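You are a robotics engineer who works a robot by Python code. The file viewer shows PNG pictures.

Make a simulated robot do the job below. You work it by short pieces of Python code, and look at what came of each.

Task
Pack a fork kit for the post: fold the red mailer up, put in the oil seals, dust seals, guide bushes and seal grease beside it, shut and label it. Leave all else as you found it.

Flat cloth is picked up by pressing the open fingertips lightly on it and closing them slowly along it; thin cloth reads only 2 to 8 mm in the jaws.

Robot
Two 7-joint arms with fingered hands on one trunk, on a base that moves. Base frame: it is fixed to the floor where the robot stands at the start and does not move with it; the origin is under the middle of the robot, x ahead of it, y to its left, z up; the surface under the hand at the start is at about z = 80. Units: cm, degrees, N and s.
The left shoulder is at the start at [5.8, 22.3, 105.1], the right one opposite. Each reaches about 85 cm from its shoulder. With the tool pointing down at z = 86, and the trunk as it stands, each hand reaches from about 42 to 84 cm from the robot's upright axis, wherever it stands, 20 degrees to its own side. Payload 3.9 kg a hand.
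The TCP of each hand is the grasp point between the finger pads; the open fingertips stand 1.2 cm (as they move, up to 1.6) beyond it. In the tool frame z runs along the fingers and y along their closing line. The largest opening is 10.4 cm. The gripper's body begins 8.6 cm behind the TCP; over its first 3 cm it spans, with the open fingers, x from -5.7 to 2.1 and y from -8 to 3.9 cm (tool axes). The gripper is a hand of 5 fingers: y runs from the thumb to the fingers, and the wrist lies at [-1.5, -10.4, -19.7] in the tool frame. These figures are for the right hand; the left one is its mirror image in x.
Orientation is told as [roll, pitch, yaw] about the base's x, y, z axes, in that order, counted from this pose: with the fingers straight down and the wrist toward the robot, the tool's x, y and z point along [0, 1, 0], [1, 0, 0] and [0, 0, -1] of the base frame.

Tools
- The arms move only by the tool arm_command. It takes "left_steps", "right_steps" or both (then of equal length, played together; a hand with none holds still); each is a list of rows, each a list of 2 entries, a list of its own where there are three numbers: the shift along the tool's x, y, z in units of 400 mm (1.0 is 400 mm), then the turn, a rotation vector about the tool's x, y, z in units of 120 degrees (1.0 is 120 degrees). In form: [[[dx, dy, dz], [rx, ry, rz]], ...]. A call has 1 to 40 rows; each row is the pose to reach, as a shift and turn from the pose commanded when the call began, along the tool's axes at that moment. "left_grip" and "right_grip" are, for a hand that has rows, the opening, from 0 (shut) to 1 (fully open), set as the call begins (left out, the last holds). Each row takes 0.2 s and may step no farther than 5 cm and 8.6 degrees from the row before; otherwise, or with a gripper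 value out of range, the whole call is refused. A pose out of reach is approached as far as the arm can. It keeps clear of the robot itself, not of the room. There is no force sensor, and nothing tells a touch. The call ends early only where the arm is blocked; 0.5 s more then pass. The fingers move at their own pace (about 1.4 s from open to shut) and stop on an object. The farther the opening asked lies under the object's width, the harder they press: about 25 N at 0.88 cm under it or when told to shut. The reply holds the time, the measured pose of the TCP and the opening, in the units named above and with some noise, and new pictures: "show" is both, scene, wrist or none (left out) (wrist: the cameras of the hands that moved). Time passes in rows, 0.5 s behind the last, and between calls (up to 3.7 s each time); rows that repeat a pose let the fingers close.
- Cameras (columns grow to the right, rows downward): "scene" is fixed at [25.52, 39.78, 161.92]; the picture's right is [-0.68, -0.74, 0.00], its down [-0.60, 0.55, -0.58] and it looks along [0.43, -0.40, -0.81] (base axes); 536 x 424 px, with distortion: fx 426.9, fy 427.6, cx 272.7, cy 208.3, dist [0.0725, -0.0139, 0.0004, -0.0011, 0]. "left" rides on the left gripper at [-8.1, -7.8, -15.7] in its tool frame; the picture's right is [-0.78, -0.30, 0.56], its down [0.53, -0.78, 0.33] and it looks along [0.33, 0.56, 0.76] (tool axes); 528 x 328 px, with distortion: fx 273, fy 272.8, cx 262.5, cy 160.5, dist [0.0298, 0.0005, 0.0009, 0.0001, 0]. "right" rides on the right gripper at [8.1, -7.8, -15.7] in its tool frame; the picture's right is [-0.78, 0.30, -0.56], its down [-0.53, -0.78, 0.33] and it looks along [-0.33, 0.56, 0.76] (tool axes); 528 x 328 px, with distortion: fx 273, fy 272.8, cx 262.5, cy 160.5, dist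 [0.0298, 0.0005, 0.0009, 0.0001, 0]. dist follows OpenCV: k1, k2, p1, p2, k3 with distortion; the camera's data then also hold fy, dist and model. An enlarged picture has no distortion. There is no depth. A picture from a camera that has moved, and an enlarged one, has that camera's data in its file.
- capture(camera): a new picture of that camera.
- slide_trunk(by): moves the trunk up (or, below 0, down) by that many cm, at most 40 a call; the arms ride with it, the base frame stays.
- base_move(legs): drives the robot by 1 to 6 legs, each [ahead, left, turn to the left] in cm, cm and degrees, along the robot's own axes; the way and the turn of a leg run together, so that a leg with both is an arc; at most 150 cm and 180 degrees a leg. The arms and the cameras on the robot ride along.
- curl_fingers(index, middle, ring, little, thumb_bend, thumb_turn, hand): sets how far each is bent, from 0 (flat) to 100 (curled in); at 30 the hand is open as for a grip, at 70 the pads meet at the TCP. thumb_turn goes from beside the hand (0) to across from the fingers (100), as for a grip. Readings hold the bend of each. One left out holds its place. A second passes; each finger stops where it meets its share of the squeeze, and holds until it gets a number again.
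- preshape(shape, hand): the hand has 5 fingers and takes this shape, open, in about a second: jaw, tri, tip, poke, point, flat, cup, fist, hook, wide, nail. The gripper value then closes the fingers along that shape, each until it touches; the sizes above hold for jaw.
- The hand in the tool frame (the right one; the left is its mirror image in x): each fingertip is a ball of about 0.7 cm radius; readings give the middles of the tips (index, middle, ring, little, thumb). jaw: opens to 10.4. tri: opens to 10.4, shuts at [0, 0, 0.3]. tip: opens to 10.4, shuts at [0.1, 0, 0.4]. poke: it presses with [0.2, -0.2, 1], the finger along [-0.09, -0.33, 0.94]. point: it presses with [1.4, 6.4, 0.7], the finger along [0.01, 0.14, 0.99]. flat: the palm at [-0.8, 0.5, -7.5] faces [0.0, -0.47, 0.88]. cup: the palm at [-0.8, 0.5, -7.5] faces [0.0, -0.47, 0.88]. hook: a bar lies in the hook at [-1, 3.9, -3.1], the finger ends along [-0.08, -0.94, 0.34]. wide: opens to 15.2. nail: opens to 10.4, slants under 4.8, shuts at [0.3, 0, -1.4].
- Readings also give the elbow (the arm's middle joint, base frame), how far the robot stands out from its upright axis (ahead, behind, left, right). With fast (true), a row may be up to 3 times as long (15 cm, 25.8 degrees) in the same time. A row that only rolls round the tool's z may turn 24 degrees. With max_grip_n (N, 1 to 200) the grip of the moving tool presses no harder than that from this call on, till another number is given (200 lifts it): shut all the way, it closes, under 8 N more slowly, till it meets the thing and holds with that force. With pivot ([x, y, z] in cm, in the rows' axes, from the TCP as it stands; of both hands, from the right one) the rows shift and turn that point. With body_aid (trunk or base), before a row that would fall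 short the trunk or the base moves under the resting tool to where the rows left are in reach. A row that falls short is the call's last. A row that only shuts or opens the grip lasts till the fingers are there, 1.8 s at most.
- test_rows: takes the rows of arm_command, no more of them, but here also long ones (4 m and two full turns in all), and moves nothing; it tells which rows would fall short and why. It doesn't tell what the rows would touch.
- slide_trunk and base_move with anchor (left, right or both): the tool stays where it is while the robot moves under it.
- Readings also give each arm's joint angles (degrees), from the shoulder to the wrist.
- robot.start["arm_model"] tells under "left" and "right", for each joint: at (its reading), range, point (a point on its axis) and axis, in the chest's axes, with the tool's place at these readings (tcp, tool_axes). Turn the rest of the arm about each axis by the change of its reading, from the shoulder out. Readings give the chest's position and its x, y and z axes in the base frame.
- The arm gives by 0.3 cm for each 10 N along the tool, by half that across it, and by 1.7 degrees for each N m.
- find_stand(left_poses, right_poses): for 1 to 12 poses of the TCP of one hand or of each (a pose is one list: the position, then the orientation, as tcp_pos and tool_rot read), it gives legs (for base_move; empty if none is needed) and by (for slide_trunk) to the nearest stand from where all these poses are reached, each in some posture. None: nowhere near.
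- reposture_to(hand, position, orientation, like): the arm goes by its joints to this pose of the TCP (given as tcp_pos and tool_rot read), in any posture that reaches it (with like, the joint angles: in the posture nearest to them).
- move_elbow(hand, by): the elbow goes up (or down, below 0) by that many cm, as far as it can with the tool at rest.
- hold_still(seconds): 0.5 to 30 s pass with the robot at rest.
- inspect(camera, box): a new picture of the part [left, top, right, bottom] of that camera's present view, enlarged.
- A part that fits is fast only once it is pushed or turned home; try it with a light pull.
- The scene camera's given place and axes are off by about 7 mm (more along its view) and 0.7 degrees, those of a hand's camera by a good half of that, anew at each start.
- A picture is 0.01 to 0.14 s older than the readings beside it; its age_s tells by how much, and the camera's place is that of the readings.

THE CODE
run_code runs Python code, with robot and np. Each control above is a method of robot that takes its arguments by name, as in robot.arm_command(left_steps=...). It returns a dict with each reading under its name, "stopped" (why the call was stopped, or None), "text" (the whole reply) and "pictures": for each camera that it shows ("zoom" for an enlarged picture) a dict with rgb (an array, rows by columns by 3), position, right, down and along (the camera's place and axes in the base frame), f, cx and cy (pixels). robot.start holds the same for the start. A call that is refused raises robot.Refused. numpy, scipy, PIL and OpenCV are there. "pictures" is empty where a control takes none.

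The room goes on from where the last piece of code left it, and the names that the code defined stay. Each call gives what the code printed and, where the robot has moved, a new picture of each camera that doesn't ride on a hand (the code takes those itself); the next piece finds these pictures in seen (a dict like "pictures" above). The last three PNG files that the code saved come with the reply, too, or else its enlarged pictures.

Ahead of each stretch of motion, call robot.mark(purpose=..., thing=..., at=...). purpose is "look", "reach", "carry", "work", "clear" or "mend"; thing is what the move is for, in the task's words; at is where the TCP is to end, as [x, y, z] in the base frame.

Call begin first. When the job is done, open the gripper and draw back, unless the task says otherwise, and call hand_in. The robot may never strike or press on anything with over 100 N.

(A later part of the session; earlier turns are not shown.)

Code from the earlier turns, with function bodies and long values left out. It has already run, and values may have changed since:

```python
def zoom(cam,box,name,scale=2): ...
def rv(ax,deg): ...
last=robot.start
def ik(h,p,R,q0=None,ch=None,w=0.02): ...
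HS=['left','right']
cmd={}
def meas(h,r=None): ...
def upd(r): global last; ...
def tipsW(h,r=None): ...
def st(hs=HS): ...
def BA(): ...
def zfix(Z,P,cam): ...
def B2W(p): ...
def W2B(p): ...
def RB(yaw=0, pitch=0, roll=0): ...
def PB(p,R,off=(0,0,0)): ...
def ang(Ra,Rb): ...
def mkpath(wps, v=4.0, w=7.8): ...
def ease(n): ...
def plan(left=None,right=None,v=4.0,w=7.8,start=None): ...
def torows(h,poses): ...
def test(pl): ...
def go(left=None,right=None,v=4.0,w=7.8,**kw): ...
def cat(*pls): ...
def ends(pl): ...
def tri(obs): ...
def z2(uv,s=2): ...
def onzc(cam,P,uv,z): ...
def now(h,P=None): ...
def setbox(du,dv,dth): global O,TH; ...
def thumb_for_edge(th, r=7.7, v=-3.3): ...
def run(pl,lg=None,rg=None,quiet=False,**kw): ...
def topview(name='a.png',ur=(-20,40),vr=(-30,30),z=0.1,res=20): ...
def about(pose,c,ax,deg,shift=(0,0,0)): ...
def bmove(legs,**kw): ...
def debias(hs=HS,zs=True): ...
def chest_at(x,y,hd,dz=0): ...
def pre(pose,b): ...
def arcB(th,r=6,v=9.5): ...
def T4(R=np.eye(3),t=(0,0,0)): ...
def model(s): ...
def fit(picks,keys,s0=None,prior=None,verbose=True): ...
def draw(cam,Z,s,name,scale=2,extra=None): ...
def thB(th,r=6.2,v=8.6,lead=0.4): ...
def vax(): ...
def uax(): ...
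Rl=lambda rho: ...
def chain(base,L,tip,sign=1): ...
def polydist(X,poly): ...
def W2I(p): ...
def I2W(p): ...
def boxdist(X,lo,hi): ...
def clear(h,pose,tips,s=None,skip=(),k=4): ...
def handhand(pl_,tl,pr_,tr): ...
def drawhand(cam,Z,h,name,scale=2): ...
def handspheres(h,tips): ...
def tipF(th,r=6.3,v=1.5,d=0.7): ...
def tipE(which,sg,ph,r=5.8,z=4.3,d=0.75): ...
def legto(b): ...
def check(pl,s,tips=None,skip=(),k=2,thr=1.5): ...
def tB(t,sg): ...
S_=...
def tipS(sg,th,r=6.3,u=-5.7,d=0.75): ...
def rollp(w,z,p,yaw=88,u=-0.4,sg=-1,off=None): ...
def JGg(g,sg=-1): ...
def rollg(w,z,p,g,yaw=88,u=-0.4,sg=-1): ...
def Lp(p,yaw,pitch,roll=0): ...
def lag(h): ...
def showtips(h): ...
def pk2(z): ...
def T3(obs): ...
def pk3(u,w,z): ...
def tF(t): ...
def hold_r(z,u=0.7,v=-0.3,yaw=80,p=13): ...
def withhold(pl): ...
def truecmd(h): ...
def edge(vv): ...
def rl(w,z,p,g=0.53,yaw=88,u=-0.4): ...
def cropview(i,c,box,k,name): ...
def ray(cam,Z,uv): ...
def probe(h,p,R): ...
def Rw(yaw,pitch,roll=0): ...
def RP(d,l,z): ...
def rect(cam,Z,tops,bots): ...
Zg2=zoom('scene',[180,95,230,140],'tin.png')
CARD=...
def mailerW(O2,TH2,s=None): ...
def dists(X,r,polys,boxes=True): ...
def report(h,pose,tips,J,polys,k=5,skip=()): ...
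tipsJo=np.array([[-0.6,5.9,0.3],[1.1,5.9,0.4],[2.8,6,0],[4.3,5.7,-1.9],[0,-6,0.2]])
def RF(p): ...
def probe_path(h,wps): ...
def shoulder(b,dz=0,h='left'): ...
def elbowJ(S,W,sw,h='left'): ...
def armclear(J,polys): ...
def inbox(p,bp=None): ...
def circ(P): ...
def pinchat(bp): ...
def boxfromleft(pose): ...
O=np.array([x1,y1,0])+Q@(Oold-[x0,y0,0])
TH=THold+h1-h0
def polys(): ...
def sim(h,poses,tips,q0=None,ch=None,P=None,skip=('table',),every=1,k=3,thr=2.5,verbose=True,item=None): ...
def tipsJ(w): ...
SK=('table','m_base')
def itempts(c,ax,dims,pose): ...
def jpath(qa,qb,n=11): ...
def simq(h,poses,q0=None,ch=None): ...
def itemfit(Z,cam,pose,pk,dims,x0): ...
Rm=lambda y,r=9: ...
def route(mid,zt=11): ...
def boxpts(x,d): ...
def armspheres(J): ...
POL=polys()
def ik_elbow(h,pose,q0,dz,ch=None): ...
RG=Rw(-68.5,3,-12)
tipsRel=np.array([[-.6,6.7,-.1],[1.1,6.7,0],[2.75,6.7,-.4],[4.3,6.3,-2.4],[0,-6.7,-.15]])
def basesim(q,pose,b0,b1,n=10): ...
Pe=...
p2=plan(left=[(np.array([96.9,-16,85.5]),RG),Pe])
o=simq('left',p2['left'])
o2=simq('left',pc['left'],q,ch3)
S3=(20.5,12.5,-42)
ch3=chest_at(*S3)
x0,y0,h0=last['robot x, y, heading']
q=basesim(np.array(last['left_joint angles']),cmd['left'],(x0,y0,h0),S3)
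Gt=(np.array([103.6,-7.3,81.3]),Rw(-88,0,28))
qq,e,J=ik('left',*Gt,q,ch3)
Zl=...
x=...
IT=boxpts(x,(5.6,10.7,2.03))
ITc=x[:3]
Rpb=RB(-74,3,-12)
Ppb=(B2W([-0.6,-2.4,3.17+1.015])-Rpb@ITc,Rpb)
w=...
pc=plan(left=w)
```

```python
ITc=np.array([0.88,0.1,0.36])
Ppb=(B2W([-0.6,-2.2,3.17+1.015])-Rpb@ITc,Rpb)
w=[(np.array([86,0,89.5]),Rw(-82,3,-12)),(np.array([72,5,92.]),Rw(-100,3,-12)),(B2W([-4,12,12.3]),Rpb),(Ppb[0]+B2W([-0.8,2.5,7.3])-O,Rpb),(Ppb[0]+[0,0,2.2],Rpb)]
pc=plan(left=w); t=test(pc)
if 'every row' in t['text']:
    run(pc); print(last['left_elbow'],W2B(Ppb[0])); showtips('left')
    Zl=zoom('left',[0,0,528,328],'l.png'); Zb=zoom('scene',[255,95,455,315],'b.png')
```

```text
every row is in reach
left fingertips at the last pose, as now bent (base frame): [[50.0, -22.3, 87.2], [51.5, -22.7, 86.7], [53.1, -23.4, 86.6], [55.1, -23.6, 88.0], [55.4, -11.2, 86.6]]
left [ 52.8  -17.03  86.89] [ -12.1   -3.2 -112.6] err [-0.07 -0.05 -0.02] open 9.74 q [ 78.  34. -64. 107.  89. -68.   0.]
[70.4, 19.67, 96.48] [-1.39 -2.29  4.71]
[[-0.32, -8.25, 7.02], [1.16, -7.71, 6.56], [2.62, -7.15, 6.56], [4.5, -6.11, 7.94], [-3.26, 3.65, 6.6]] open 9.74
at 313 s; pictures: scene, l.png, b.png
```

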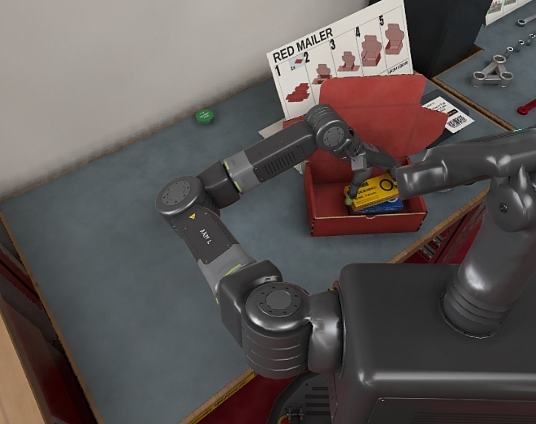

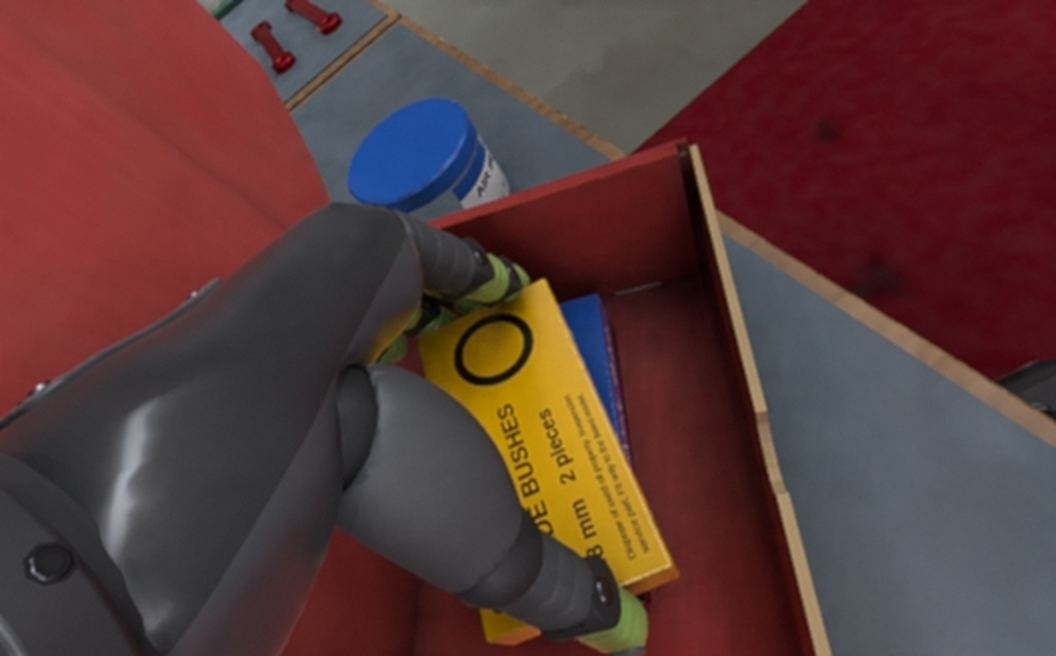

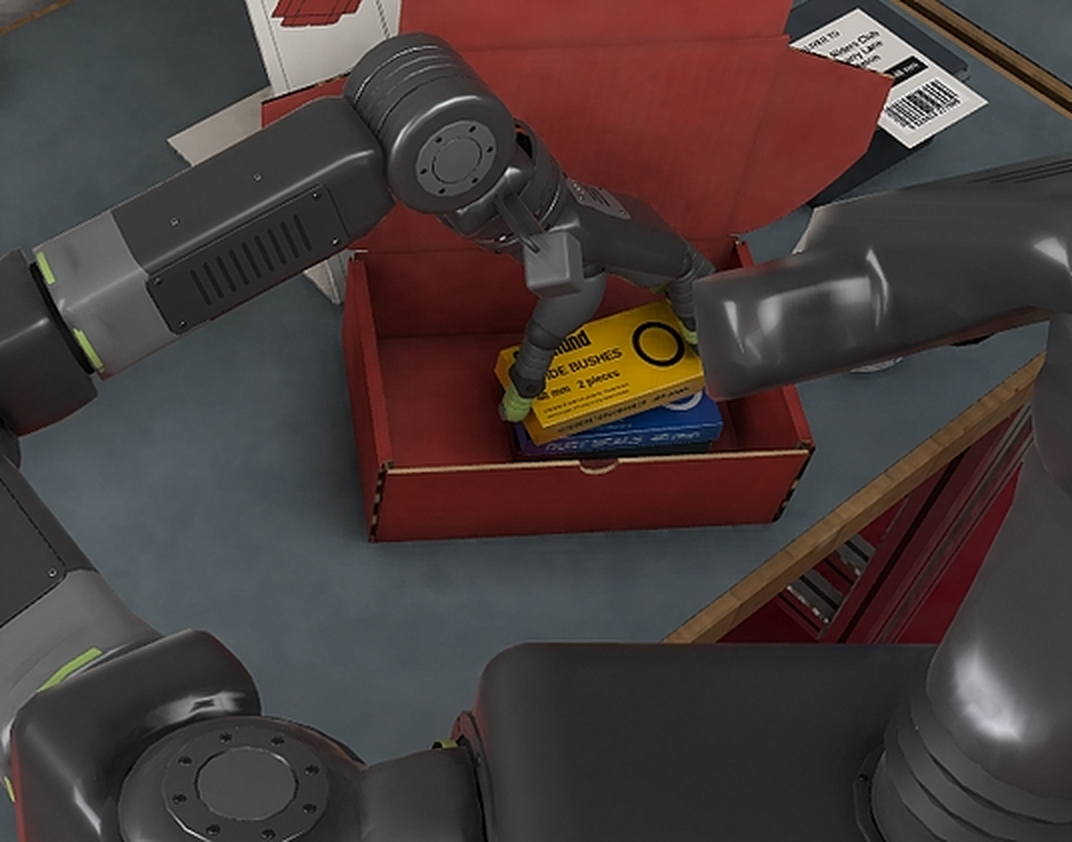

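```python
Rpb=RB(-77,3,-12); Ppb=(B2W([-0.5,-2.3,3.17+0.98])-Rpb@ITc,Rpb)
print(report('left',Ppb,tipsRel,None,POL,4,SK))
run(plan(left=[Ppb],v=1.3)); showtips('left')
Rt=Rw(-88,0,26); Gt=(np.array([103.7,-7.3,81.35]),Rt)
w=[(Ppb[0]+B2W([-0.3,0.3,4])-O,Rpb),(Ppb[0]+B2W([-1.5,4,6.5])-O,RB(-74,3,-10)),(B2W([-4.5,14,11.3]),RB(-66,2,-2)),(np.array([75,5,89.5]),Rw(-97,0,8)),(np.array([92,-2,87.]),Rw(-90,0,20)),(np.array([100.5,-7,84.6]),Rt)]
pt=plan(left=w); pt={'left':[cmd['left']]+pt['left']}
sim('left',pt['left'],tipsRel,skip=('m_base',),thr=2.2); t=test(pt)
```

```text
{'m_ir:middle2': 1.2, 'm_eBr:middle2': 1.6, 'm_eFr:index3': 1.9, 'm_sr:middle2': 1.9}
left [ 52.87 -17.06  85.08] [ -12.3   -3.1 -115.7] err [-0.04  0.02  0.4 ] open 9.77 q [ 76.  33. -65. 105.  90. -68.  -5.]
[[-0.66, -8.21, 5.32], [0.94, -7.82, 4.73], [2.62, -7.24, 4.65], [4.37, -6.41, 6.1], [-2.92, 3.72, 4.77]] open 9.77
0 [ 52.9 -17.1  84.7] e0.0 [76, 33, -65, 104, 90, -67, -6] elb [70. 19. 95.] {'m_ir:middle2': 1.2, 'm_eBr:middle2': 1.6, 'm_eFr:index3': 1.9}
1 [ 52.9 -17.   86.9] e0.0 [78, 33, -64, 105, 92, -69, -4] elb [70. 19. 96.] {'m_ir:middle2': 1.3, 'm_sr:middle2': 2.0, 'm_eBr:middle2': 2.1}
4 [56.7 -8.  91.3] e0.0 [80, 51, -58, 121, 94, -71, 2] elb [71. 29. 99.] {}
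8 [69.4  3.6 90.3] e0.0 [74, 78, -53, 122, 99, -65, -17] elb [ 67.  43. 103.] {}
12 [85.4  1.5 88.1] e0.0 [75, 69, -56, 97, 87, -63, -31] elb [ 69.  39. 101.] {}
16 [99.3 -6.2 85. ] e0.0 [82, 46, -59, 59, 77, -56, -48] elb [72. 26. 99.] {}
17 [100.5  -7.   84.6] e0.0 [82, 43, -59, 54, 77, -54, -50] elb [ 72.  24. 100.] {}
every row is in reach
left fingertips at the last pose, as now bent (base frame): [[100.3, -12.9, 84.1], [101.9, -12.6, 84.7], [103.3, -12.6, 85.7], [103.8, -12.1, 88.0], [100.1, -0.7, 84.5]]
at 314 s; pictures: scene
```

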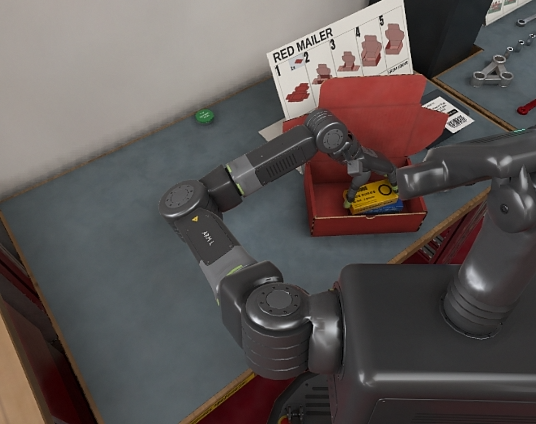

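```python
pt['left'][0]=(cmd['left'][0]+[0,0,0.3],cmd['left'][1])
robot.mark(purpose='reach',thing='seal grease',at=[float(x) for x in Gt[0]])
run(pt,lg=0.78); print(last['left_elbow'])
r=upd(robot.preshape(shape='tri',hand='left')); print(last['left_fingertips'],last['left_bend'])
Zb=zoom('scene',[255,95,455,315],'b.png'); Zl=zoom('left',[0,0,528,328],'l.png')
```

```text
left [100.59  -7.    84.67] [ 25.7   0.  -87.8] err [0.09 0.   0.07] open 12.1 q [ 82.  43. -58.  54.  76. -55. -50.]
[71.31, 24.48, 99.23]
[[-0.86, 5.93, 0.27], [0.94, 5.84, 0.38], [2.51, -0.68, -4.93], [3.67, -0.91, -5.62], [-0.02, -5.86, 0.19]] [30.0, 30.0, 92.0, 93.0, 34.0, 97.0]
at 321 s; pictures: scene, b.png, l.png
```

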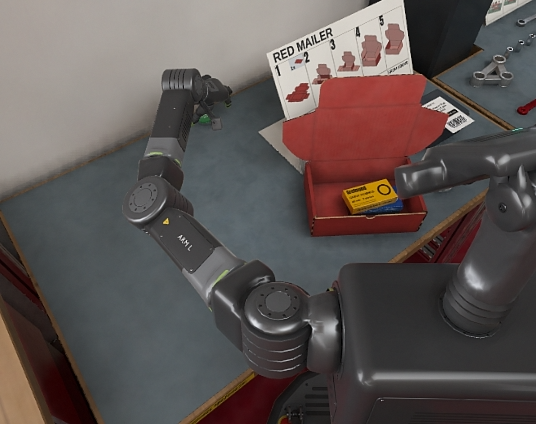

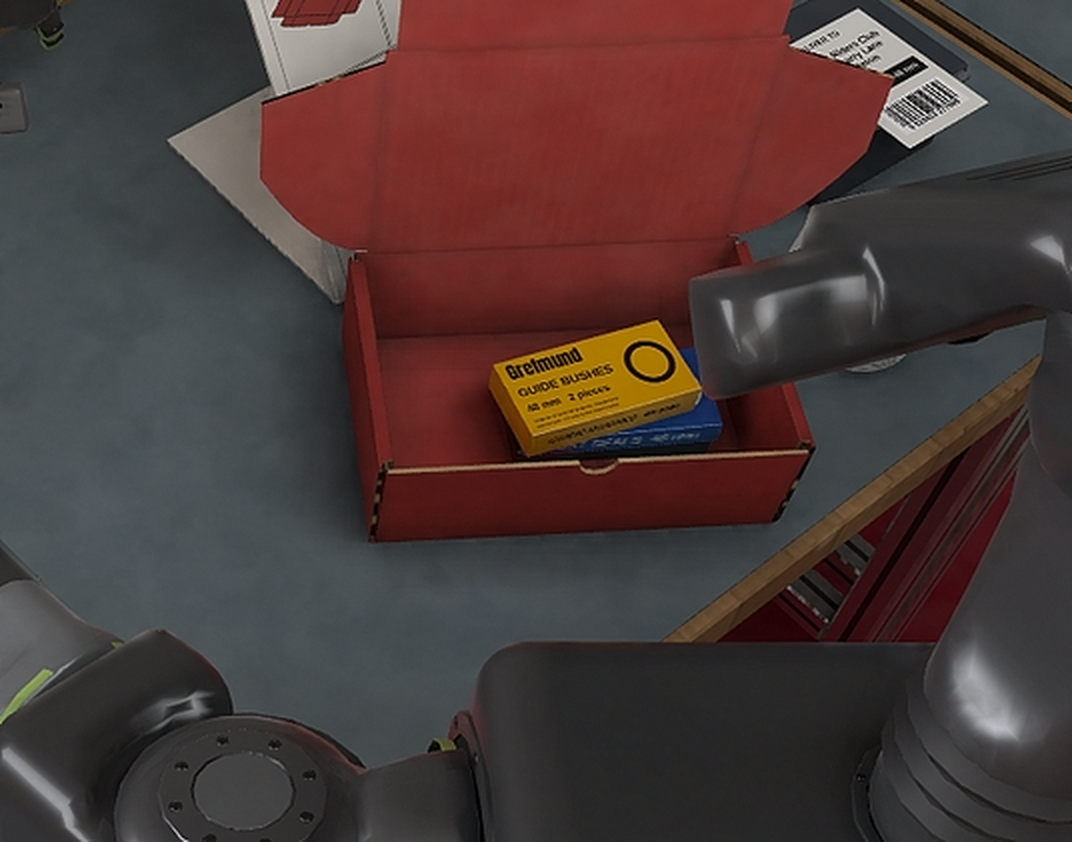

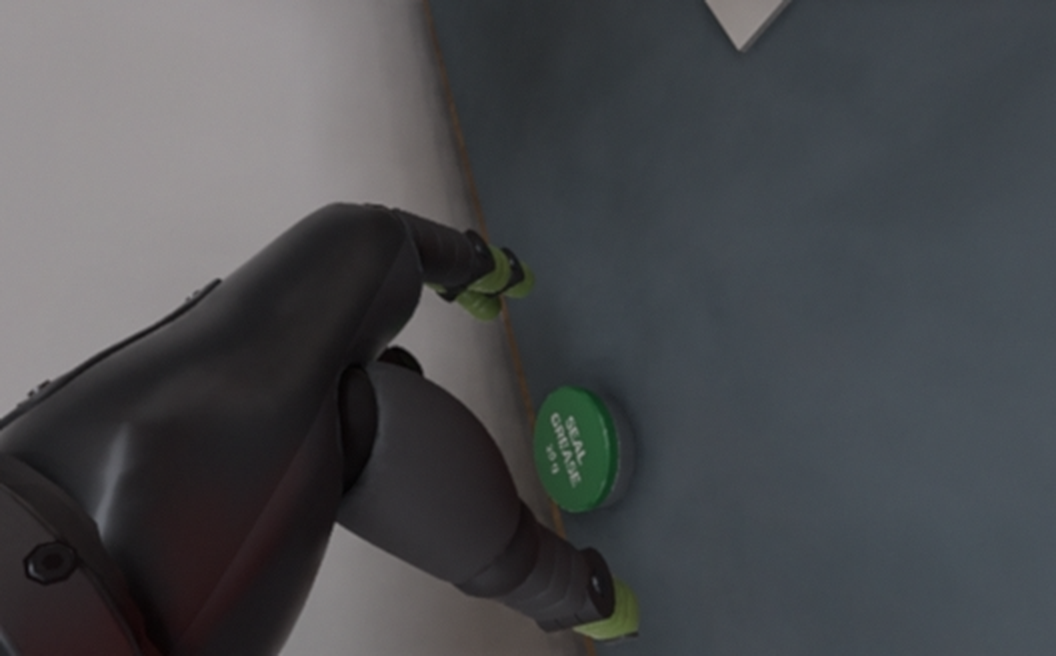

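```python
print(T3([('left',Zl,z2((571,448))),('scene',Zg2,z2((528,378)))]))
for z in (81.4,81.6): print(circ([onzc('left',Zl,z2(u),z) for u in [(566,386),(541,410),(534,450),(548,495),(576,512),(602,490),(609,450),(595,402)]]))
print('bottom',onzc('left',Zl,z2((635,450)),80),'edge',[W2I(onzc('left',Zl,z2(u),80)) for u in [(503,305),(530,420),(588,650)]])
print([W2B(onzc('scene',Zb,z2(u),85.3)).round(2) for u in [(491,362),(656,321),(703,389),(530,432)]])
tipsTri=np.array(last['left_fingertips']); tt=tipsTri.copy(); tt[:2,1]=4.2; tt[4,1]=-4.2
for yw,rol in ((-88,26),(-88,20),(-84,20),(-88,16)):
    G=(np.array([103.75,-7.3,81.35]),Rw(yw,0,rol)); qq,e,J=ik('left',*G); print(yw,rol,qq.round(0),round(e,2),report('left',G,tt,J,POL,3,SK),probe('left',*G))
```

```text
[103.65  -7.13  81.71]
(array([104.16,  -7.35]), np.float64(2.5061620487470146))
(array([103.92,  -7.25]), np.float64(2.470412371691534))
bottom [102.07  -6.16  80.  ] edge [array([ 50.18, -25.5 ,   0.  ]), array([ 50.35, -18.78,   0.  ]), array([50.33, -8.62,  0.  ])]
[array([1.23, 4.37, 5.3 ]), array([ 3.79, -6.19,  5.3 ]), array([-1.53, -7.84,  5.3 ]), array([-4.04,  2.92,  5.3 ])]
-88 26 [ 83.  35. -55.  35.  80. -52. -65.] 0.0 {'wall:little1': 1.4, 'foot:index1': 11.5, 'board:cam': 14.5} every row is in reach
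-88 20 [ 89.  27. -52.  15.  83. -57. -76.] 0.01 {'wall:little1': 0.9, 'foot:index1': 11.8, 'board:cam': 14.9} every row is in reach
-84 20 [ 87.  30. -54.  24.  81. -55. -66.] 0.0 {'wall:little1': 0.8, 'foot:index1': 12.2, 'board:cam': 13.8} every row is in reach
-88 16 [ 91.  25. -50.   8.  84. -60. -79.] 0.83 {'wall:little1': 0.6, 'foot:index2': 12.1, 'board:cam': 15.1} left hand would fall short: row 1 (row 1: the arm is stretched; short by 0.7 cm and 2.0 degrees; the last pose is in reach with the trunk moved by -15.0 cm; with body_aid the robot looks for a place from which the rows are in reach)
at 324 s; pictures: scene
```

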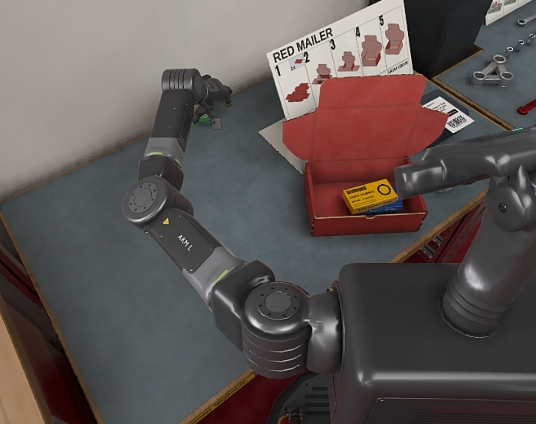

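```python
Rt=Rw(-85.5,0,22); Gt=(np.array([103.6,-7.2,81.42]),Rt)
pl=plan(left=[(Gt[0]+[-0.7,0,1.5],Rt),Gt],v=1.8); t=test(pl)
if 'every row' in t['text']:
    run(pl,lg=0.72); print(tipsW('left'))
    r=run({'left':[cmd['left']]},lg=0.0,max_grip_n=12); print(tipsW('left'),last['left_fingertips'])
    Zl=zoom('left',[0,0,528,328],'l.png')
```

```text
every row is in reach
left fingertips at the last pose, as now bent (base frame): [[103.4, -13.1, 80.8], [105.1, -13.0, 81.4], [103.8, -6.4, 87.4], [104.7, -6.3, 88.5], [103.2, -1.3, 81.2]]
left [103.74  -7.38  81.55] [ 21.7  -0.1 -85.4] err [ 0.14 -0.18  0.13] open 7.34 q [ 85.  33. -55.  30.  80. -54. -64.]
[[103.4  -11.88  80.89]
 [105.02 -11.8   81.52]
 [103.95  -6.71  87.69]
 [104.81  -6.49  88.7 ]
 [103.47  -3.08  81.32]]
left [103.73  -7.39  81.6 ] [ 21.7  -0.1 -85.4] err [ 0.13 -0.19  0.18] open 4.67 q [ 85.  33. -55.  30.  80. -54. -63.]
[[103.43 -10.23  80.98]
 [104.95 -10.29  81.56]
 [103.97  -6.68  87.7 ]
 [104.8   -6.5   88.75]
 [103.5   -4.03  81.31]] [[-0.72, 2.81, 0.39], [0.9, 2.99, 0.41], [2.53, -0.68, -5.56], [3.7, -0.79, -6.22], [-0.07, -3.37, 0.28]]
at 329 s; pictures: scene, l.png
```

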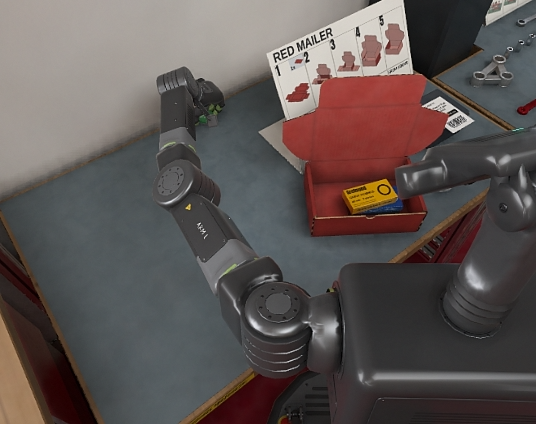

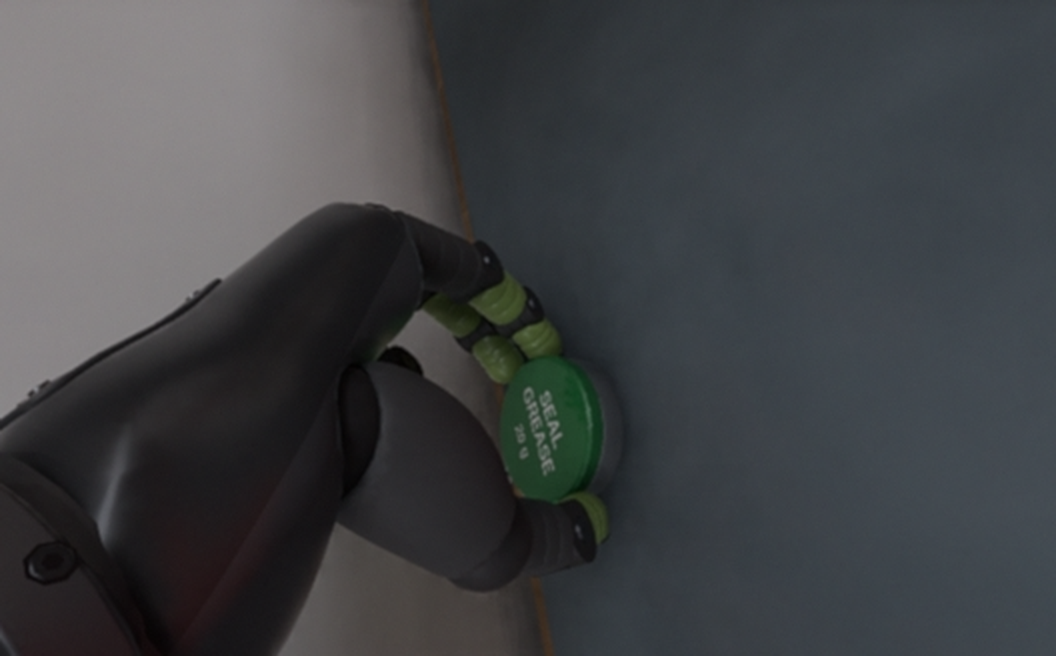

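```python
pm,Rmm=meas('left'); ITt=np.array([[103.75+2.5*np.cos(a),-7.2+2.5*np.sin(a),z] for a in np.linspace(0,6.28,9)[:-1] for z in (80,81.65)]); ITt=(ITt-pm)@Rmm; ITtc=ITt.mean(0); print(ITtc)
Rpt=RB(0,0,22); Ppt=(B2W([-0.2,7.3,0.25+0.83])-Rpt@ITtc,Rpt); print(W2B(Ppt[0]))
w=[(Gt[0]+[-0.8,0.2,2.5],Rt),(np.array([90,-1,87.5]),Rw(-78,0,22)),(np.array([74,4,90.5]),Rw(-62,0,22)),(B2W([-2.5,15,11.5]),RB(-6,0,22)),(B2W([-0.3,8,10.2]),Rpt),(Ppt[0]+[0,0,4.5],Rpt)]
pc=plan(left=w); pd=plan(left=[Ppt],v=2,start=ends(pc))
tt=np.array(last['left_fingertips']); sim('left',pc['left']+pd['left'],tt,skip=('m_base',),thr=2.2,item=ITt); t=test(cat(pc,pd))
if 'every row' in t['text']:
    robot.mark(purpose='carry',thing='seal grease',at=[float(x) for x in Ppt[0]])
    run({'left':pc['left'][:2]}); Zl=zoom('left',[0,0,528,328],'l.png')
```

```text
[-0.25 -0.19  0.73]
[-0.01  7.26  1.85]
0 [103.1  -7.1  83.4] e0.0 [85, 35, -56, 35, 79, -56, -60] elb [ 71.  20. 100.] {'wall:little1': 1.8, 'table:index3': 2.0}
4 [89.7 -0.9 87.6] e0.0 [75, 62, -57, 95, 65, -63, -12] elb [ 70.  35. 100.] {}
8 [74.3  4.  90.5] e0.0 [75, 70, -55, 133, 54, -86, 30] elb [ 69.  39. 102.] {}
12 [61.5 -5.7 91.3] e0.0 [117, 33, -99, 130, 66, -103, 86] elb [ 70.  19. 114.] {'m_il:index3': 1.8, 'm_sl:index3': 2.0}
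13 [60.2 -9.5 90.3] e0.0 [117, 24, -101, 122, 67, -103, 90] elb [ 69.  14. 115.] {'ITEM:m_sl': 1.4, 'ITEM:m_il': 0.8}
14 [ 60.  -10.3  88.1] e0.0 [114, 23, -103, 121, 65, -102, 92] elb [ 69.  13. 114.] {'m_L:middle1': 1.7, 'm_il:middle3': 2.1, 'ITEM:m_il': 1.2}
15 [ 59.9 -10.4  86.4] e0.0 [113, 22, -105, 121, 63, -101, 93] elb [ 69.  12. 113.] {'m_L:middle1': 1.5, 'm_B:middle1': 1.8, 'm_il:ring1': 2.1, 'ITEM:m_il': 1.4}
16 [ 59.9 -10.4  84.9] e0.0 [111, 22, -106, 120, 61, -101, 94] elb [ 69.  12. 112.] {'m_B:middle1': 1.4, 'm_L:middle1': 1.4, 'm_il:little1': 1.5, 'ITEM:m_il': 1.4}
17 [ 59.9 -10.4  83.4] e0.0 [109, 21, -108, 120, 59, -100, 95] elb [ 69.  12. 111.] {'m_il:little1': 0.7, 'm_F:thumb1': 1.3, 'm_B:middle1': 1.4, 'ITEM:m_il': 1.4}
18 [ 59.9 -10.4  81.9] e0.0 [108, 21, -109, 120, 57, -99, 96] elb [ 69.  11. 110.] {'table:index3': 0.5, 'm_il:little1': 0.6, 'm_eBl:little1': 1.1, 'ITEM:m_il': 1.4, 'ITEM:table': 0.2}
every row is in reach
left fingertips at the last pose, as now bent (base frame): [[61.8, -12.7, 81.2], [62.9, -11.6, 81.8], [59.6, -9.8, 87.9], [60.0, -9.1, 89.0], [57.4, -8.2, 81.6]]
left [101.46  -6.36  84.83] [ 22.2   0.  -83.9] err [ 0.16  0.05 -0.13] open 4.16 q [ 83.  41. -56.  49.  76. -57. -49.]
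at 330 s; pictures: scene, l.png
```

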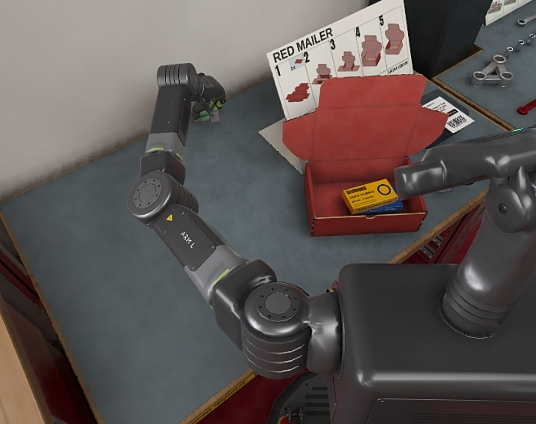

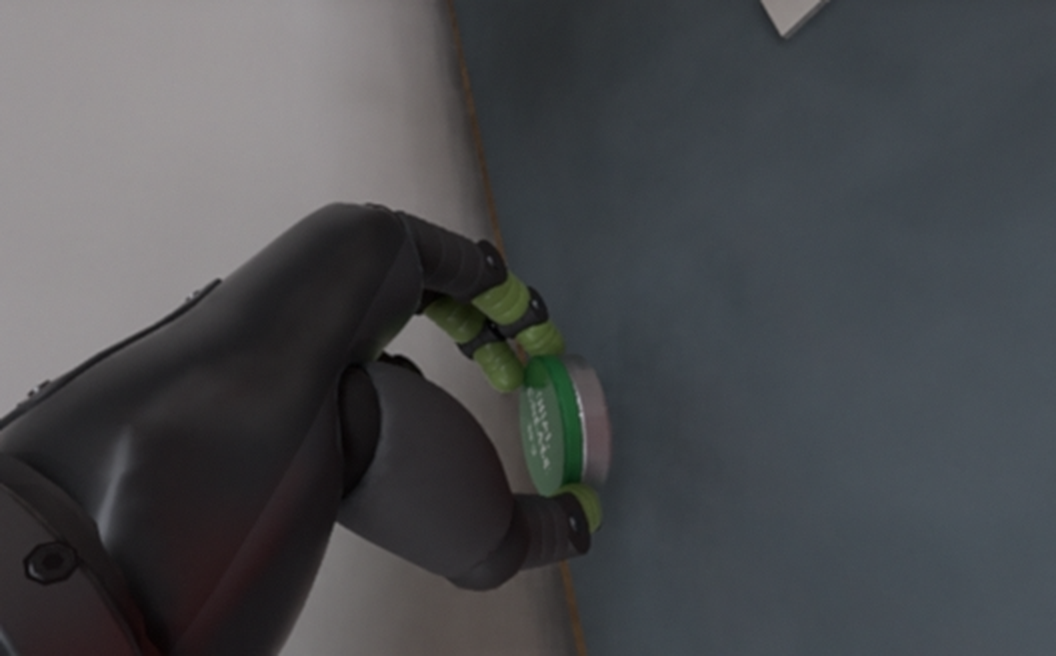

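```python
Ppt=(B2W([0,7.15,2.0]),Rpt)
w=[(np.array([90,-1,88.]),Rw(-78,0,22)),(np.array([74,4,91.3]),Rw(-62,0,22)),(B2W([-2.5,15,12.3]),RB(-6,0,22)),(B2W([-0.3,7.8,11]),Rpt),(Ppt[0]+[0,0,6],Rpt),(Ppt[0]+[0,0,2],Rpt)]
pc=plan(left=w); sim('left',pc['left'],last['left_fingertips'],skip=('m_base',),thr=1.2); t=test(pc)
if 'every row' in t['text']:
    run(pc); showtips('left'); print(last['left_elbow'])
    Zl=zoom('left',[0,0,528,328],'l.png'); Zb=zoom('scene',[255,95,455,315],'b.png')
```

```text
0 [99.7 -5.6 85.4] e0.0 [82, 45, -57, 57, 74, -58, -43] elb [ 72.  25. 100.] {}
4 [85.9  0.7 89. ] e0.0 [75, 66, -56, 106, 62, -67, -1] elb [ 69.  37. 101.] {}
8 [70.7  3.3 91.7] e0.0 [79, 64, -56, 137, 53, -98, 39] elb [ 70.  36. 101.] {}
12 [60.2 -9.2 91.4] e0.0 [118, 25, -100, 123, 69, -103, 89] elb [ 69.  15. 115.] {}
15 [ 59.9 -10.5  84. ] e0.0 [110, 21, -107, 120, 60, -100, 95] elb [ 69.  12. 111.] {}
every row is in reach
left fingertips at the last pose, as now bent (base frame): [[61.4, -12.8, 83.3], [62.4, -11.4, 84.1], [59.4, -10.1, 90.5], [59.9, -9.4, 91.5], [57.7, -8.5, 83.8]]
left [ 59.74 -10.33  84.08] [ 22.    0.1 -38.8] err [-0.14  0.17  0.08] open 4.03 q [ 111.   20. -108.  120.   60.  -99.   96.]
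[[2.38, 6.63, 3.47], [2.27, 8.1, 4.21], [-0.61, 7.08, 10.99], [-0.69, 8.02, 12.13], [-3.28, 7.15, 3.75]] open 4.03
[68.53, 11.74, 112.16]
at 334 s; pictures: scene, l.png, b.png
```

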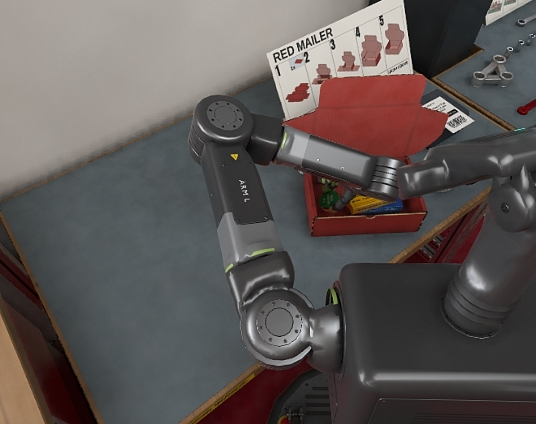

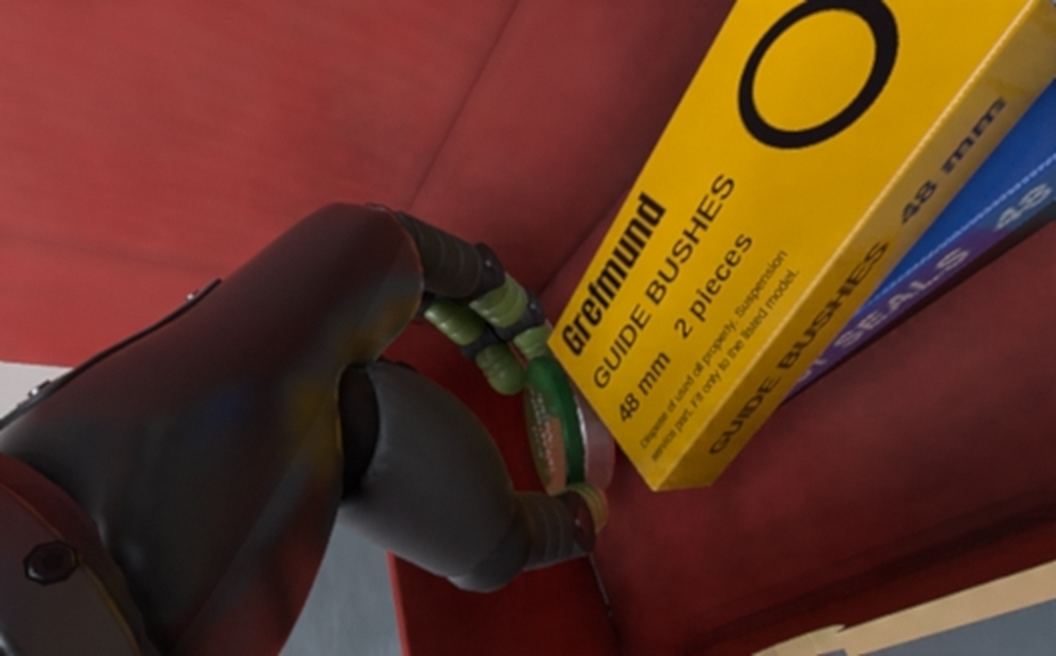

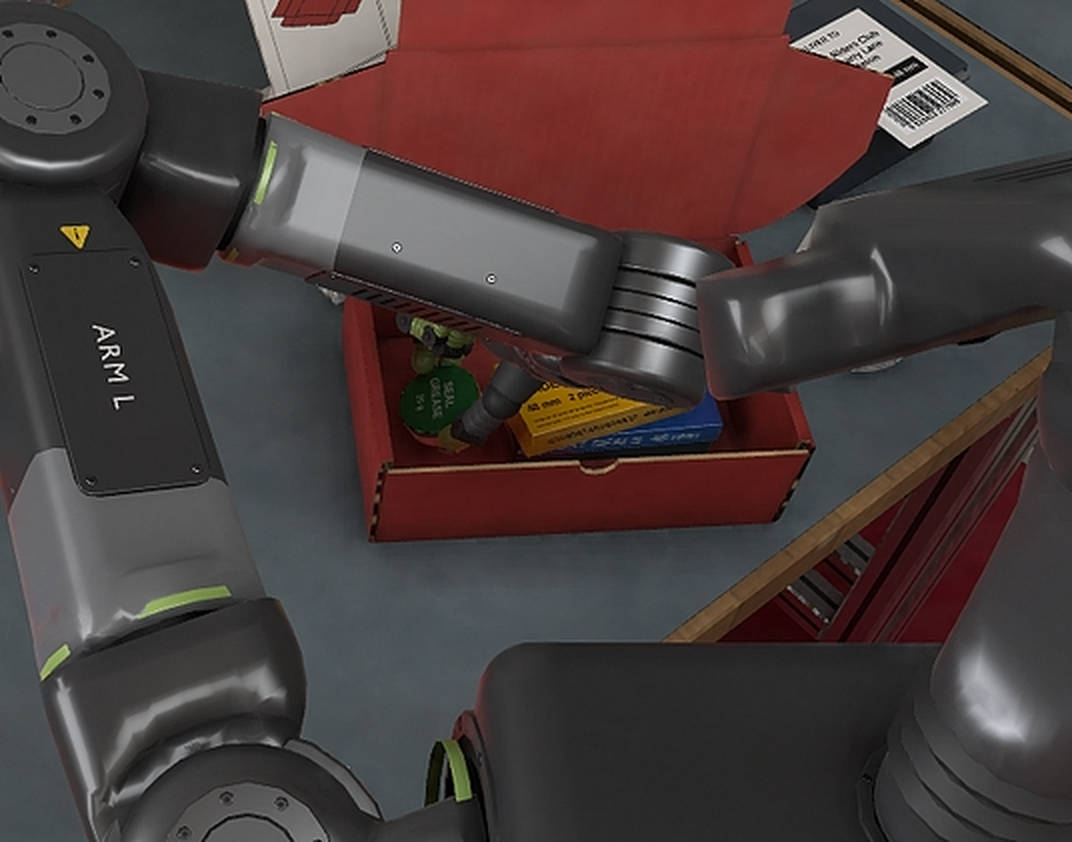

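```python
Ppt=(B2W([0.2,7.0,1.95]),Rpt)
run(plan(left=[Ppt],v=1.1)); showtips('left')
Zl=zoom('left',[0,0,528,328],'l.png')
SG={'left':1,'right':-1}
def lidF(phi,s=None):
    # origin on the hinge (world), axes eb (along lid), en (outer normal), ev
    s=s or S_; Bq=np.radians(s['B']); o=B2W([7.68+7.72*np.cos(Bq),0,0.12+7.72*np.sin(Bq)]); Q=rv([0,0,1],TH); f=np.radians(phi)
    return o,Q@[-np.sin(f),0,np.cos(f)],Q@[np.cos(f),0,np.sin(f)],Q@[0,1.,0]
def state(phi,w=0,T=0,wr=None):
    s=dict(S_); s.update(L=phi+90-s['B'],wl=w,wr=w if wr is None else wr,T=T); return s
def polysS(s):
    P=dict(CARD); P.update({'m_'+k:v for k,v in model(s).items() if len(v)>3}); return P
def wingF(h,phi,w):
    o,eb,en,ev=lidF(phi); g=SG[h]; c,s_=np.cos(np.radians(w)),np.sin(np.radians(w))
    return o+g*11*ev, g*ev*c-en*s_, eb, en*c+g*ev*s_
def wingpose(h,phi,w,a=5.5,b=10.3,lean=17,pit=-8,lead=0):
    o,ea,eb,en=wingF(h,phi,w); g=SG[h]; y=-en; z=-eb; R=np.c_[np.cross(y,z),y,z]
    R=rv(eb,g*lead)@R@rv([0,1,0],g*lean)@rv([1,0,0],-pit)
    return (o+a*ea+b*eb,R)
def mir(h,t): t=np.array(t,float); return t if h=='left' else t*[-1,1,1]
tipsShut=np.array([[-0.6,.82,.4],[1.1,.82,.4],[2.7,.85,0],[4.2,1,-1.2],[0,-.85,.3]])
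phi0=S_['B']+S_['L']-90; print(phi0)
for h in HS:
    q=np.array([90,50,-70,70,110,-80,-110.])
    for w_,ld in ((0,0),(30,10),(60,10),(95,10)):
        po=wingpose(h,phi0,w_,lead=ld); q,e,J=ik(h,*po,q); o,ea,eb,en=wingF(h,phi0,w_); T_=mir(h,tipsShut)@po[1].T+po[0]-o
        print(h,w_,round(e,1),q.round(0),W2B(J[5]).round(0),J[3].round(0),report(h,po,mir(h,tipsShut),J,polysS(state(phi0,w_)),4,('m_w'+h[0],)))
    print(np.c_[T_@ea,T_@eb,T_@en])
```

```text
left [ 59.69 -10.94  82.37] [ 22.   -0.1 -38.7] err [-0.25 -0.2   0.42] open 4.03 q [ 111.   19. -111.  119.   59.  -98.   98.]
[[2.69, 5.96, 1.75], [2.48, 7.66, 2.47], [-0.29, 6.58, 9.28], [-0.38, 7.51, 10.41], [-3.01, 6.8, 2.08]] open 4.03
-4.917457921332016
left 0 0.0 [ 126.   25. -125.   54.  153. -111. -154.] [18. 21. 38.] [ 68.  15. 118.] {'m_L:little3': 1.3, 'm_T:little3': 2.6, 'board:flange': 6.4, 'm_sl:middle3': 9.7}
left 30 0.0 [ 134.   40. -123.   80.  152.  -83. -111.] [11. 24. 39.] [ 69.  25. 119.] {'m_L:little3': 0.8, 'm_T:little3': 2.1, 'm_sl:middle2': 9.6, 'm_il:middle2': 9.6}
left 60 0.0 [ 146.   43. -132.   97.  149.  -60.  -79.] [ 4. 23. 39.] [ 67.  28. 123.] {'m_L:little3': 0.8, 'm_T:little2': 1.8, 'm_sl:index3': 9.2, 'm_il:index3': 9.2}
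left 95 0.0 [ 154.   36. -135.  109.  129.  -44.  -26.] [-1. 17. 40.] [ 64.  27. 127.] {'m_L:little2': 0.4, 'm_T:little1': 0.5, 'm_il:index3': 9.2, 'm_sl:index3': 9.4}
[[ 5.79  9.64 -0.82]
 [ 4.19 10.13 -0.54]
 [ 2.78 10.98 -0.37]
 [ 1.65 12.53 -0.5 ]
 [ 5.6  10.13  0.88]]
right 0 0.1 [ 124.    9. -132.   40.  160. -115. -162.] [ 18. -21.  38.] [ 29. -31. 118.] {'m_L:little3': 1.3, 'm_T:little3': 2.6, 'dispenser:thumb3': 9.6, 'm_sr:middle3': 9.7}
right 30 0.0 [ 128.   29. -117.   71.  153.  -86. -113.] [ 11. -24.  39.] [ 19. -36. 119.] {'m_L:little3': 0.8, 'm_T:little3': 2.1, 'm_sr:middle2': 9.6, 'm_ir:middle2': 9.6}
right 60 0.0 [ 139.   33. -125.   90.  151.  -61.  -82.] [  4. -23.  39.] [ 14. -35. 123.] {'m_L:little3': 0.8, 'm_T:little2': 1.8, 'm_sr:index3': 9.2, 'm_ir:index3': 9.2}
right 95 0.0 [ 152.   25. -135.  102.  141.  -40.  -36.] [ -1. -17.  40.] [ 15. -30. 129.] {'m_L:little2': 0.4, 'm_T:little1': 0.5, 'm_ir:index3': 9.2, 'm_sr:index3': 9.4}
[[ 5.79  9.64 -0.82]
 [ 4.19 10.13 -0.54]
 [ 2.78 10.98 -0.37]
 [ 1.65 12.53 -0.5 ]
 [ 5.6  10.13  0.88]]
at 335 s; pictures: scene, l.png
```

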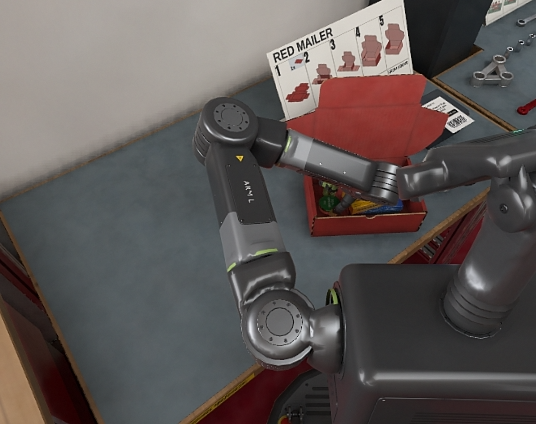

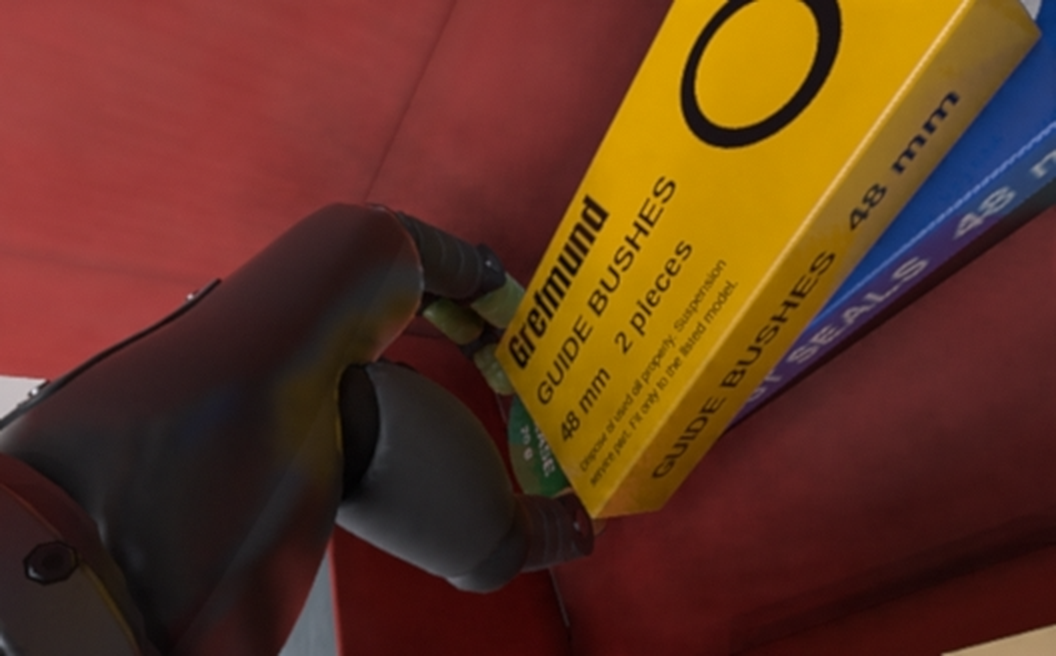

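```python
def wingposeN(h,phi,w,a=1.6,b=11.0,lean=15,pit=-12,lead=0):
    o,ea,eb,en=wingF(h,phi,w); g=SG[h]; y=en; z=-eb; R=np.c_[np.cross(y,z),y,z]
    R=rv(eb,g*lead)@R@rv([0,1,0],-g*lean)@rv([1,0,0],-pit)
    return (o+a*ea+b*eb,R)
for pe_ in (-18,-24):
  qs={h:np.array([115,30,-100,90,90,-90,60.]) for h in HS}
  for w_,ld,pt_ in ((0,0,-8),(30,10,-12),(60,10,(pe_-12)/2),(92,10,pe_)):
    P2={}
    for h in HS:
        po=wingposeN(h,phi0,w_,lead=ld,pit=pt_); P2[h]=po; q,e,J=ik(h,*po,qs[h]); qs[h]=q; o,ea,eb,en=wingF(h,phi0,w_); T_=mir(h,tipsShut)@po[1].T+po[0]-o
        print(h,w_,round(e,1),q.round(0),W2B(J[5]).round(0),J[3].round(0),report(h,po,mir(h,tipsShut),J,polysS(state(phi0,w_)),3,('m_w'+h[0],)))
    print('   hands',handhand(P2['left'],tipsShut,P2['right'],mir('right',tipsShut)))
  print(np.c_[T_@ea,T_@eb,T_@en])
```

```text
left 0 0.0 [118.  48. -90.  99.  92. -76.  62.] [ 3. 19. 39.] [ 71.  27. 113.] {'m_L:index3': 0.3, 'm_T:palm': 2.2, 'board:ring1': 5.0}
right 0 0.0 [116.  37. -89.  92.  92. -75.  59.] [  3. -19.  39.] [ 16. -39. 113.] {'m_L:index3': 0.3, 'm_T:palm': 2.2, 'm_sr:middle3': 9.4}
   hands ('cam', 'cam', 13.3)
left 30 0.0 [123.  41. -95. 103.  86. -91. 107.] [ 1. 14. 40.] [ 70.  24. 116.] {'m_L:index3': 0.4, 'm_T:thumb2': 1.8, 'board:middle1': 7.0}
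right 30 0.0 [122.  31. -95.  96.  87. -88. 104.] [  1. -14.  40.] [ 19. -37. 117.] {'m_L:index3': 0.4, 'm_T:thumb2': 1.8, 'm_sr:middle3': 9.4}
   hands ('cam', 'cam', 8.5)
left 60 0.0 [ 125.   34.  -98.   99.   91. -101.  138.] [ 1. 10. 40.] [ 69.  20. 118.] {'m_L:index3': 0.4, 'm_T:thumb2': 1.5, 'board:index2': 8.8}
right 60 0.0 [124.  24. -98.  92.  91. -99. 134.] [  1. -10.  40.] [ 22. -35. 118.] {'m_L:index3': 0.4, 'm_T:thumb2': 1.5, 'm_sr:middle3': 9.3}
   hands ('wrist', 'wrist', 7.9)
left 92 0.0 [ 144.   19. -127.   92.  117.  -90.  162.] [ 3.  6. 40.] [ 62.  16. 127.] {'m_L:index3': 0.4, 'm_T:thumb2': 0.7, 'm_sl:middle2': 9.1}
right 92 0.0 [ 133.   14. -111.   84.  108.  -99.  161.] [ 3. -6. 40.] [ 25. -31. 123.] {'m_L:index3': 0.4, 'm_T:thumb2': 0.7, 'm_sr:middle2': 9.1}
   hands ('wrist', 'wrist', 0.3)
[[ 0.98 10.54  0.78]
 [ 2.6  10.1   0.49]
 [ 4.24 10.05  0.36]
 [ 6.04 10.72  0.56]
 [ 1.44 10.98 -0.89]]
left 0 0.0 [118.  48. -90.  99.  92. -76.  62.] [ 3. 19. 39.] [ 71.  27. 113.] {'m_L:index3': 0.3, 'm_T:palm': 2.2, 'board:ring1': 5.0}
right 0 0.0 [116.  37. -89.  92.  92. -75.  59.] [  3. -19.  39.] [ 16. -39. 113.] {'m_L:index3': 0.3, 'm_T:palm': 2.2, 'm_sr:middle3': 9.4}
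   hands ('cam', 'cam', 13.3)
left 30 0.0 [123.  41. -95. 103.  86. -91. 107.] [ 1. 14. 40.] [ 70.  24. 116.] {'m_L:index3': 0.4, 'm_T:thumb2': 1.8, 'board:middle1': 7.0}
right 30 0.0 [122.  31. -95.  96.  87. -88. 104.] [  1. -14.  40.] [ 19. -37. 117.] {'m_L:index3': 0.4, 'm_T:thumb2': 1.8, 'm_sr:middle3': 9.4}
   hands ('cam', 'cam', 8.5)
left 60 0.0 [ 125.   35.  -97.   99.   92. -100.  136.] [ 1. 11. 40.] [ 70.  21. 117.] {'m_L:index3': 0.4, 'm_T:thumb2': 1.4, 'board:index1': 8.6}
right 60 0.0 [124.  25. -97.  92.  93. -98. 133.] [  1. -11.  40.] [ 21. -36. 118.] {'m_L:index3': 0.4, 'm_T:thumb2': 1.4, 'm_sr:middle2': 9.2}
   hands ('wrist', 'wrist', 10.1)
left 92 0.0 [ 144.   24. -125.   95.  116.  -86.  162.] [ 2.  8. 41.] [ 64.  18. 126.] {'m_L:index3': 0.3, 'm_T:thumb2': 0.8, 'm_sl:middle2': 8.9}
right 92 0.0 [ 133.   18. -110.   87.  108.  -95.  161.] [ 2. -8. 41.] [ 23. -32. 122.] {'m_L:index3': 0.3, 'm_T:thumb2': 0.8, 'm_sr:middle2': 8.9}
   hands ('wrist', 'wrist', 4.8)
[[ 0.95 10.48  0.71]
 [ 2.57 10.04  0.42]
 [ 4.22  9.97  0.33]
 [ 6.01 10.58  0.64]
 [ 1.46 11.07 -0.89]]
at 335 s; pictures: none, as the robot has not moved
```

```python
GW={h:wingposeN(h,phi0,0,pit=-8) for h in HS}
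HW={h:(GW[h][0]+B2W([0,SG[h]*1.6,5.5])-O,GW[h][1]) for h in HS}
print({h:W2B(HW[h][0]) for h in HS})
p0,R0=cmd['left']
wl=[(p0+B2W([0,0.3,5])-O,R0),(B2W([-0.8,8,12]),RB(0,-2,16)),(B2W([-0.5,12,21.5]),RB(0,-7,-4)),(B2W([4,14,25.3]),RB(0,-10,-12)),HW['left']]
pr,Rr=cmd['right']; print(W2B(pr))
wr=[(B2W([-2,-22,22.5]),RB(32,6,5)),(B2W([4,-16.5,25.5]),RB(8,-8,13)),HW['right']]
pl=plan(left=wl,right=wr); pl={h:[cmd[h]]+pl[h] for h in HS}; pl['left'][0]=(p0+[0,0,0.25],R0)
tt=np.array(last['left_fingertips']); tt[:2,1]=3.9; tt[4,1]=-3.9
sim('left',pl['left'],tt,skip=('m_base','table'),thr=2); sim('right',pl['right'],last['right_fingertips'],thr=2.5); t=test(pl)
for h in HS: print(report(h,HW[h],mir(h,tipsJo),None,polys(),3))
```

```text
{'left': array([ 8.98, 14.2 , 24.29]), 'right': array([  8.98, -14.2 ,  24.29])}
[ -6.25 -25.37  17.29]
0 [ 59.9 -10.7  82.2] e0.0 [111, 20, -111, 119, 59, -97, 97] elb [ 68.  11. 111.] {'m_B:middle1': 0.6, 'm_il:little1': 1.1, 'm_F:thumb1': 1.2}
1 [ 60.1 -10.7  83.7] e0.0 [113, 21, -109, 120, 61, -98, 96] elb [ 68.  12. 112.] {'m_B:middle1': 0.6, 'm_L:middle1': 0.8, 'm_F:thumb1': 1.4}
2 [ 60.1 -10.5  86.9] e0.0 [116, 22, -106, 120, 65, -99, 93] elb [ 68.  13. 114.] {'m_L:middle1': 0.9, 'm_B:middle2': 1.4}
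3 [59.9 -9.7 90.7] e0.0 [119, 27, -101, 122, 70, -98, 91] elb [ 69.  15. 116.] {'m_L:middle1': 1.9}
4 [60.  -8.6 94.4] e0.0 [122, 33, -96, 124, 76, -96, 88] elb [ 70.  19. 116.] {}
8 [ 68.1  -8.1 105.3] e0.0 [123, 50, -83, 104, 94, -87, 65] elb [ 70.  29. 115.] {}
10 [ 71.3 -10.6 104.3] e0.0 [120, 47, -84, 94, 95, -84, 58] elb [ 71.  27. 114.] {}
0 [ 34.6 -31.9  97.3] e0.0 [110, 85, -84, 125, 116, -52, -19] elb [ -9. -35. 106.] {}
4 [ 40.5 -31.9 102.8] e0.0 [121, 66, -84, 119, 99, -67, 25] elb [ -0. -39. 111.] {}
8 [ 49.4 -31.6 105.4] e0.0 [126, 43, -89, 98, 99, -78, 53] elb [ 12. -39. 117.] {}
10 [ 53.5 -32.8 104.3] e0.0 [123, 36, -91, 87, 99, -78, 54] elb [ 16. -38. 117.] {'m_wr:index3': 2.0, 'm_L:index3': 2.3, 'm_T:index3': 2.4}
every row is in reach
left fingertips at the last pose, as now bent (base frame): [[72.6, -13.0, 103.6], [73.5, -11.5, 103.3], [74.7, -8.1, 109.9], [75.5, -7.0, 110.1], [68.9, -8.6, 104.7]]
right fingertips at the last pose, as now bent (base frame): [[53.7, -32.4, 104.1], [52.7, -34.8, 108.6], [51.4, -36.1, 109.0], [50.6, -37.1, 109.3], [53.7, -33.5, 108.4]]
{'m_T:palm': 4.5, 'board:ring2': 4.7, 'm_wl:middle3': 4.8}
{'m_T:palm': 4.5, 'm_wr:middle3': 4.8, 'm_L:index3': 5.0}
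at 335 s; pictures: scene
```

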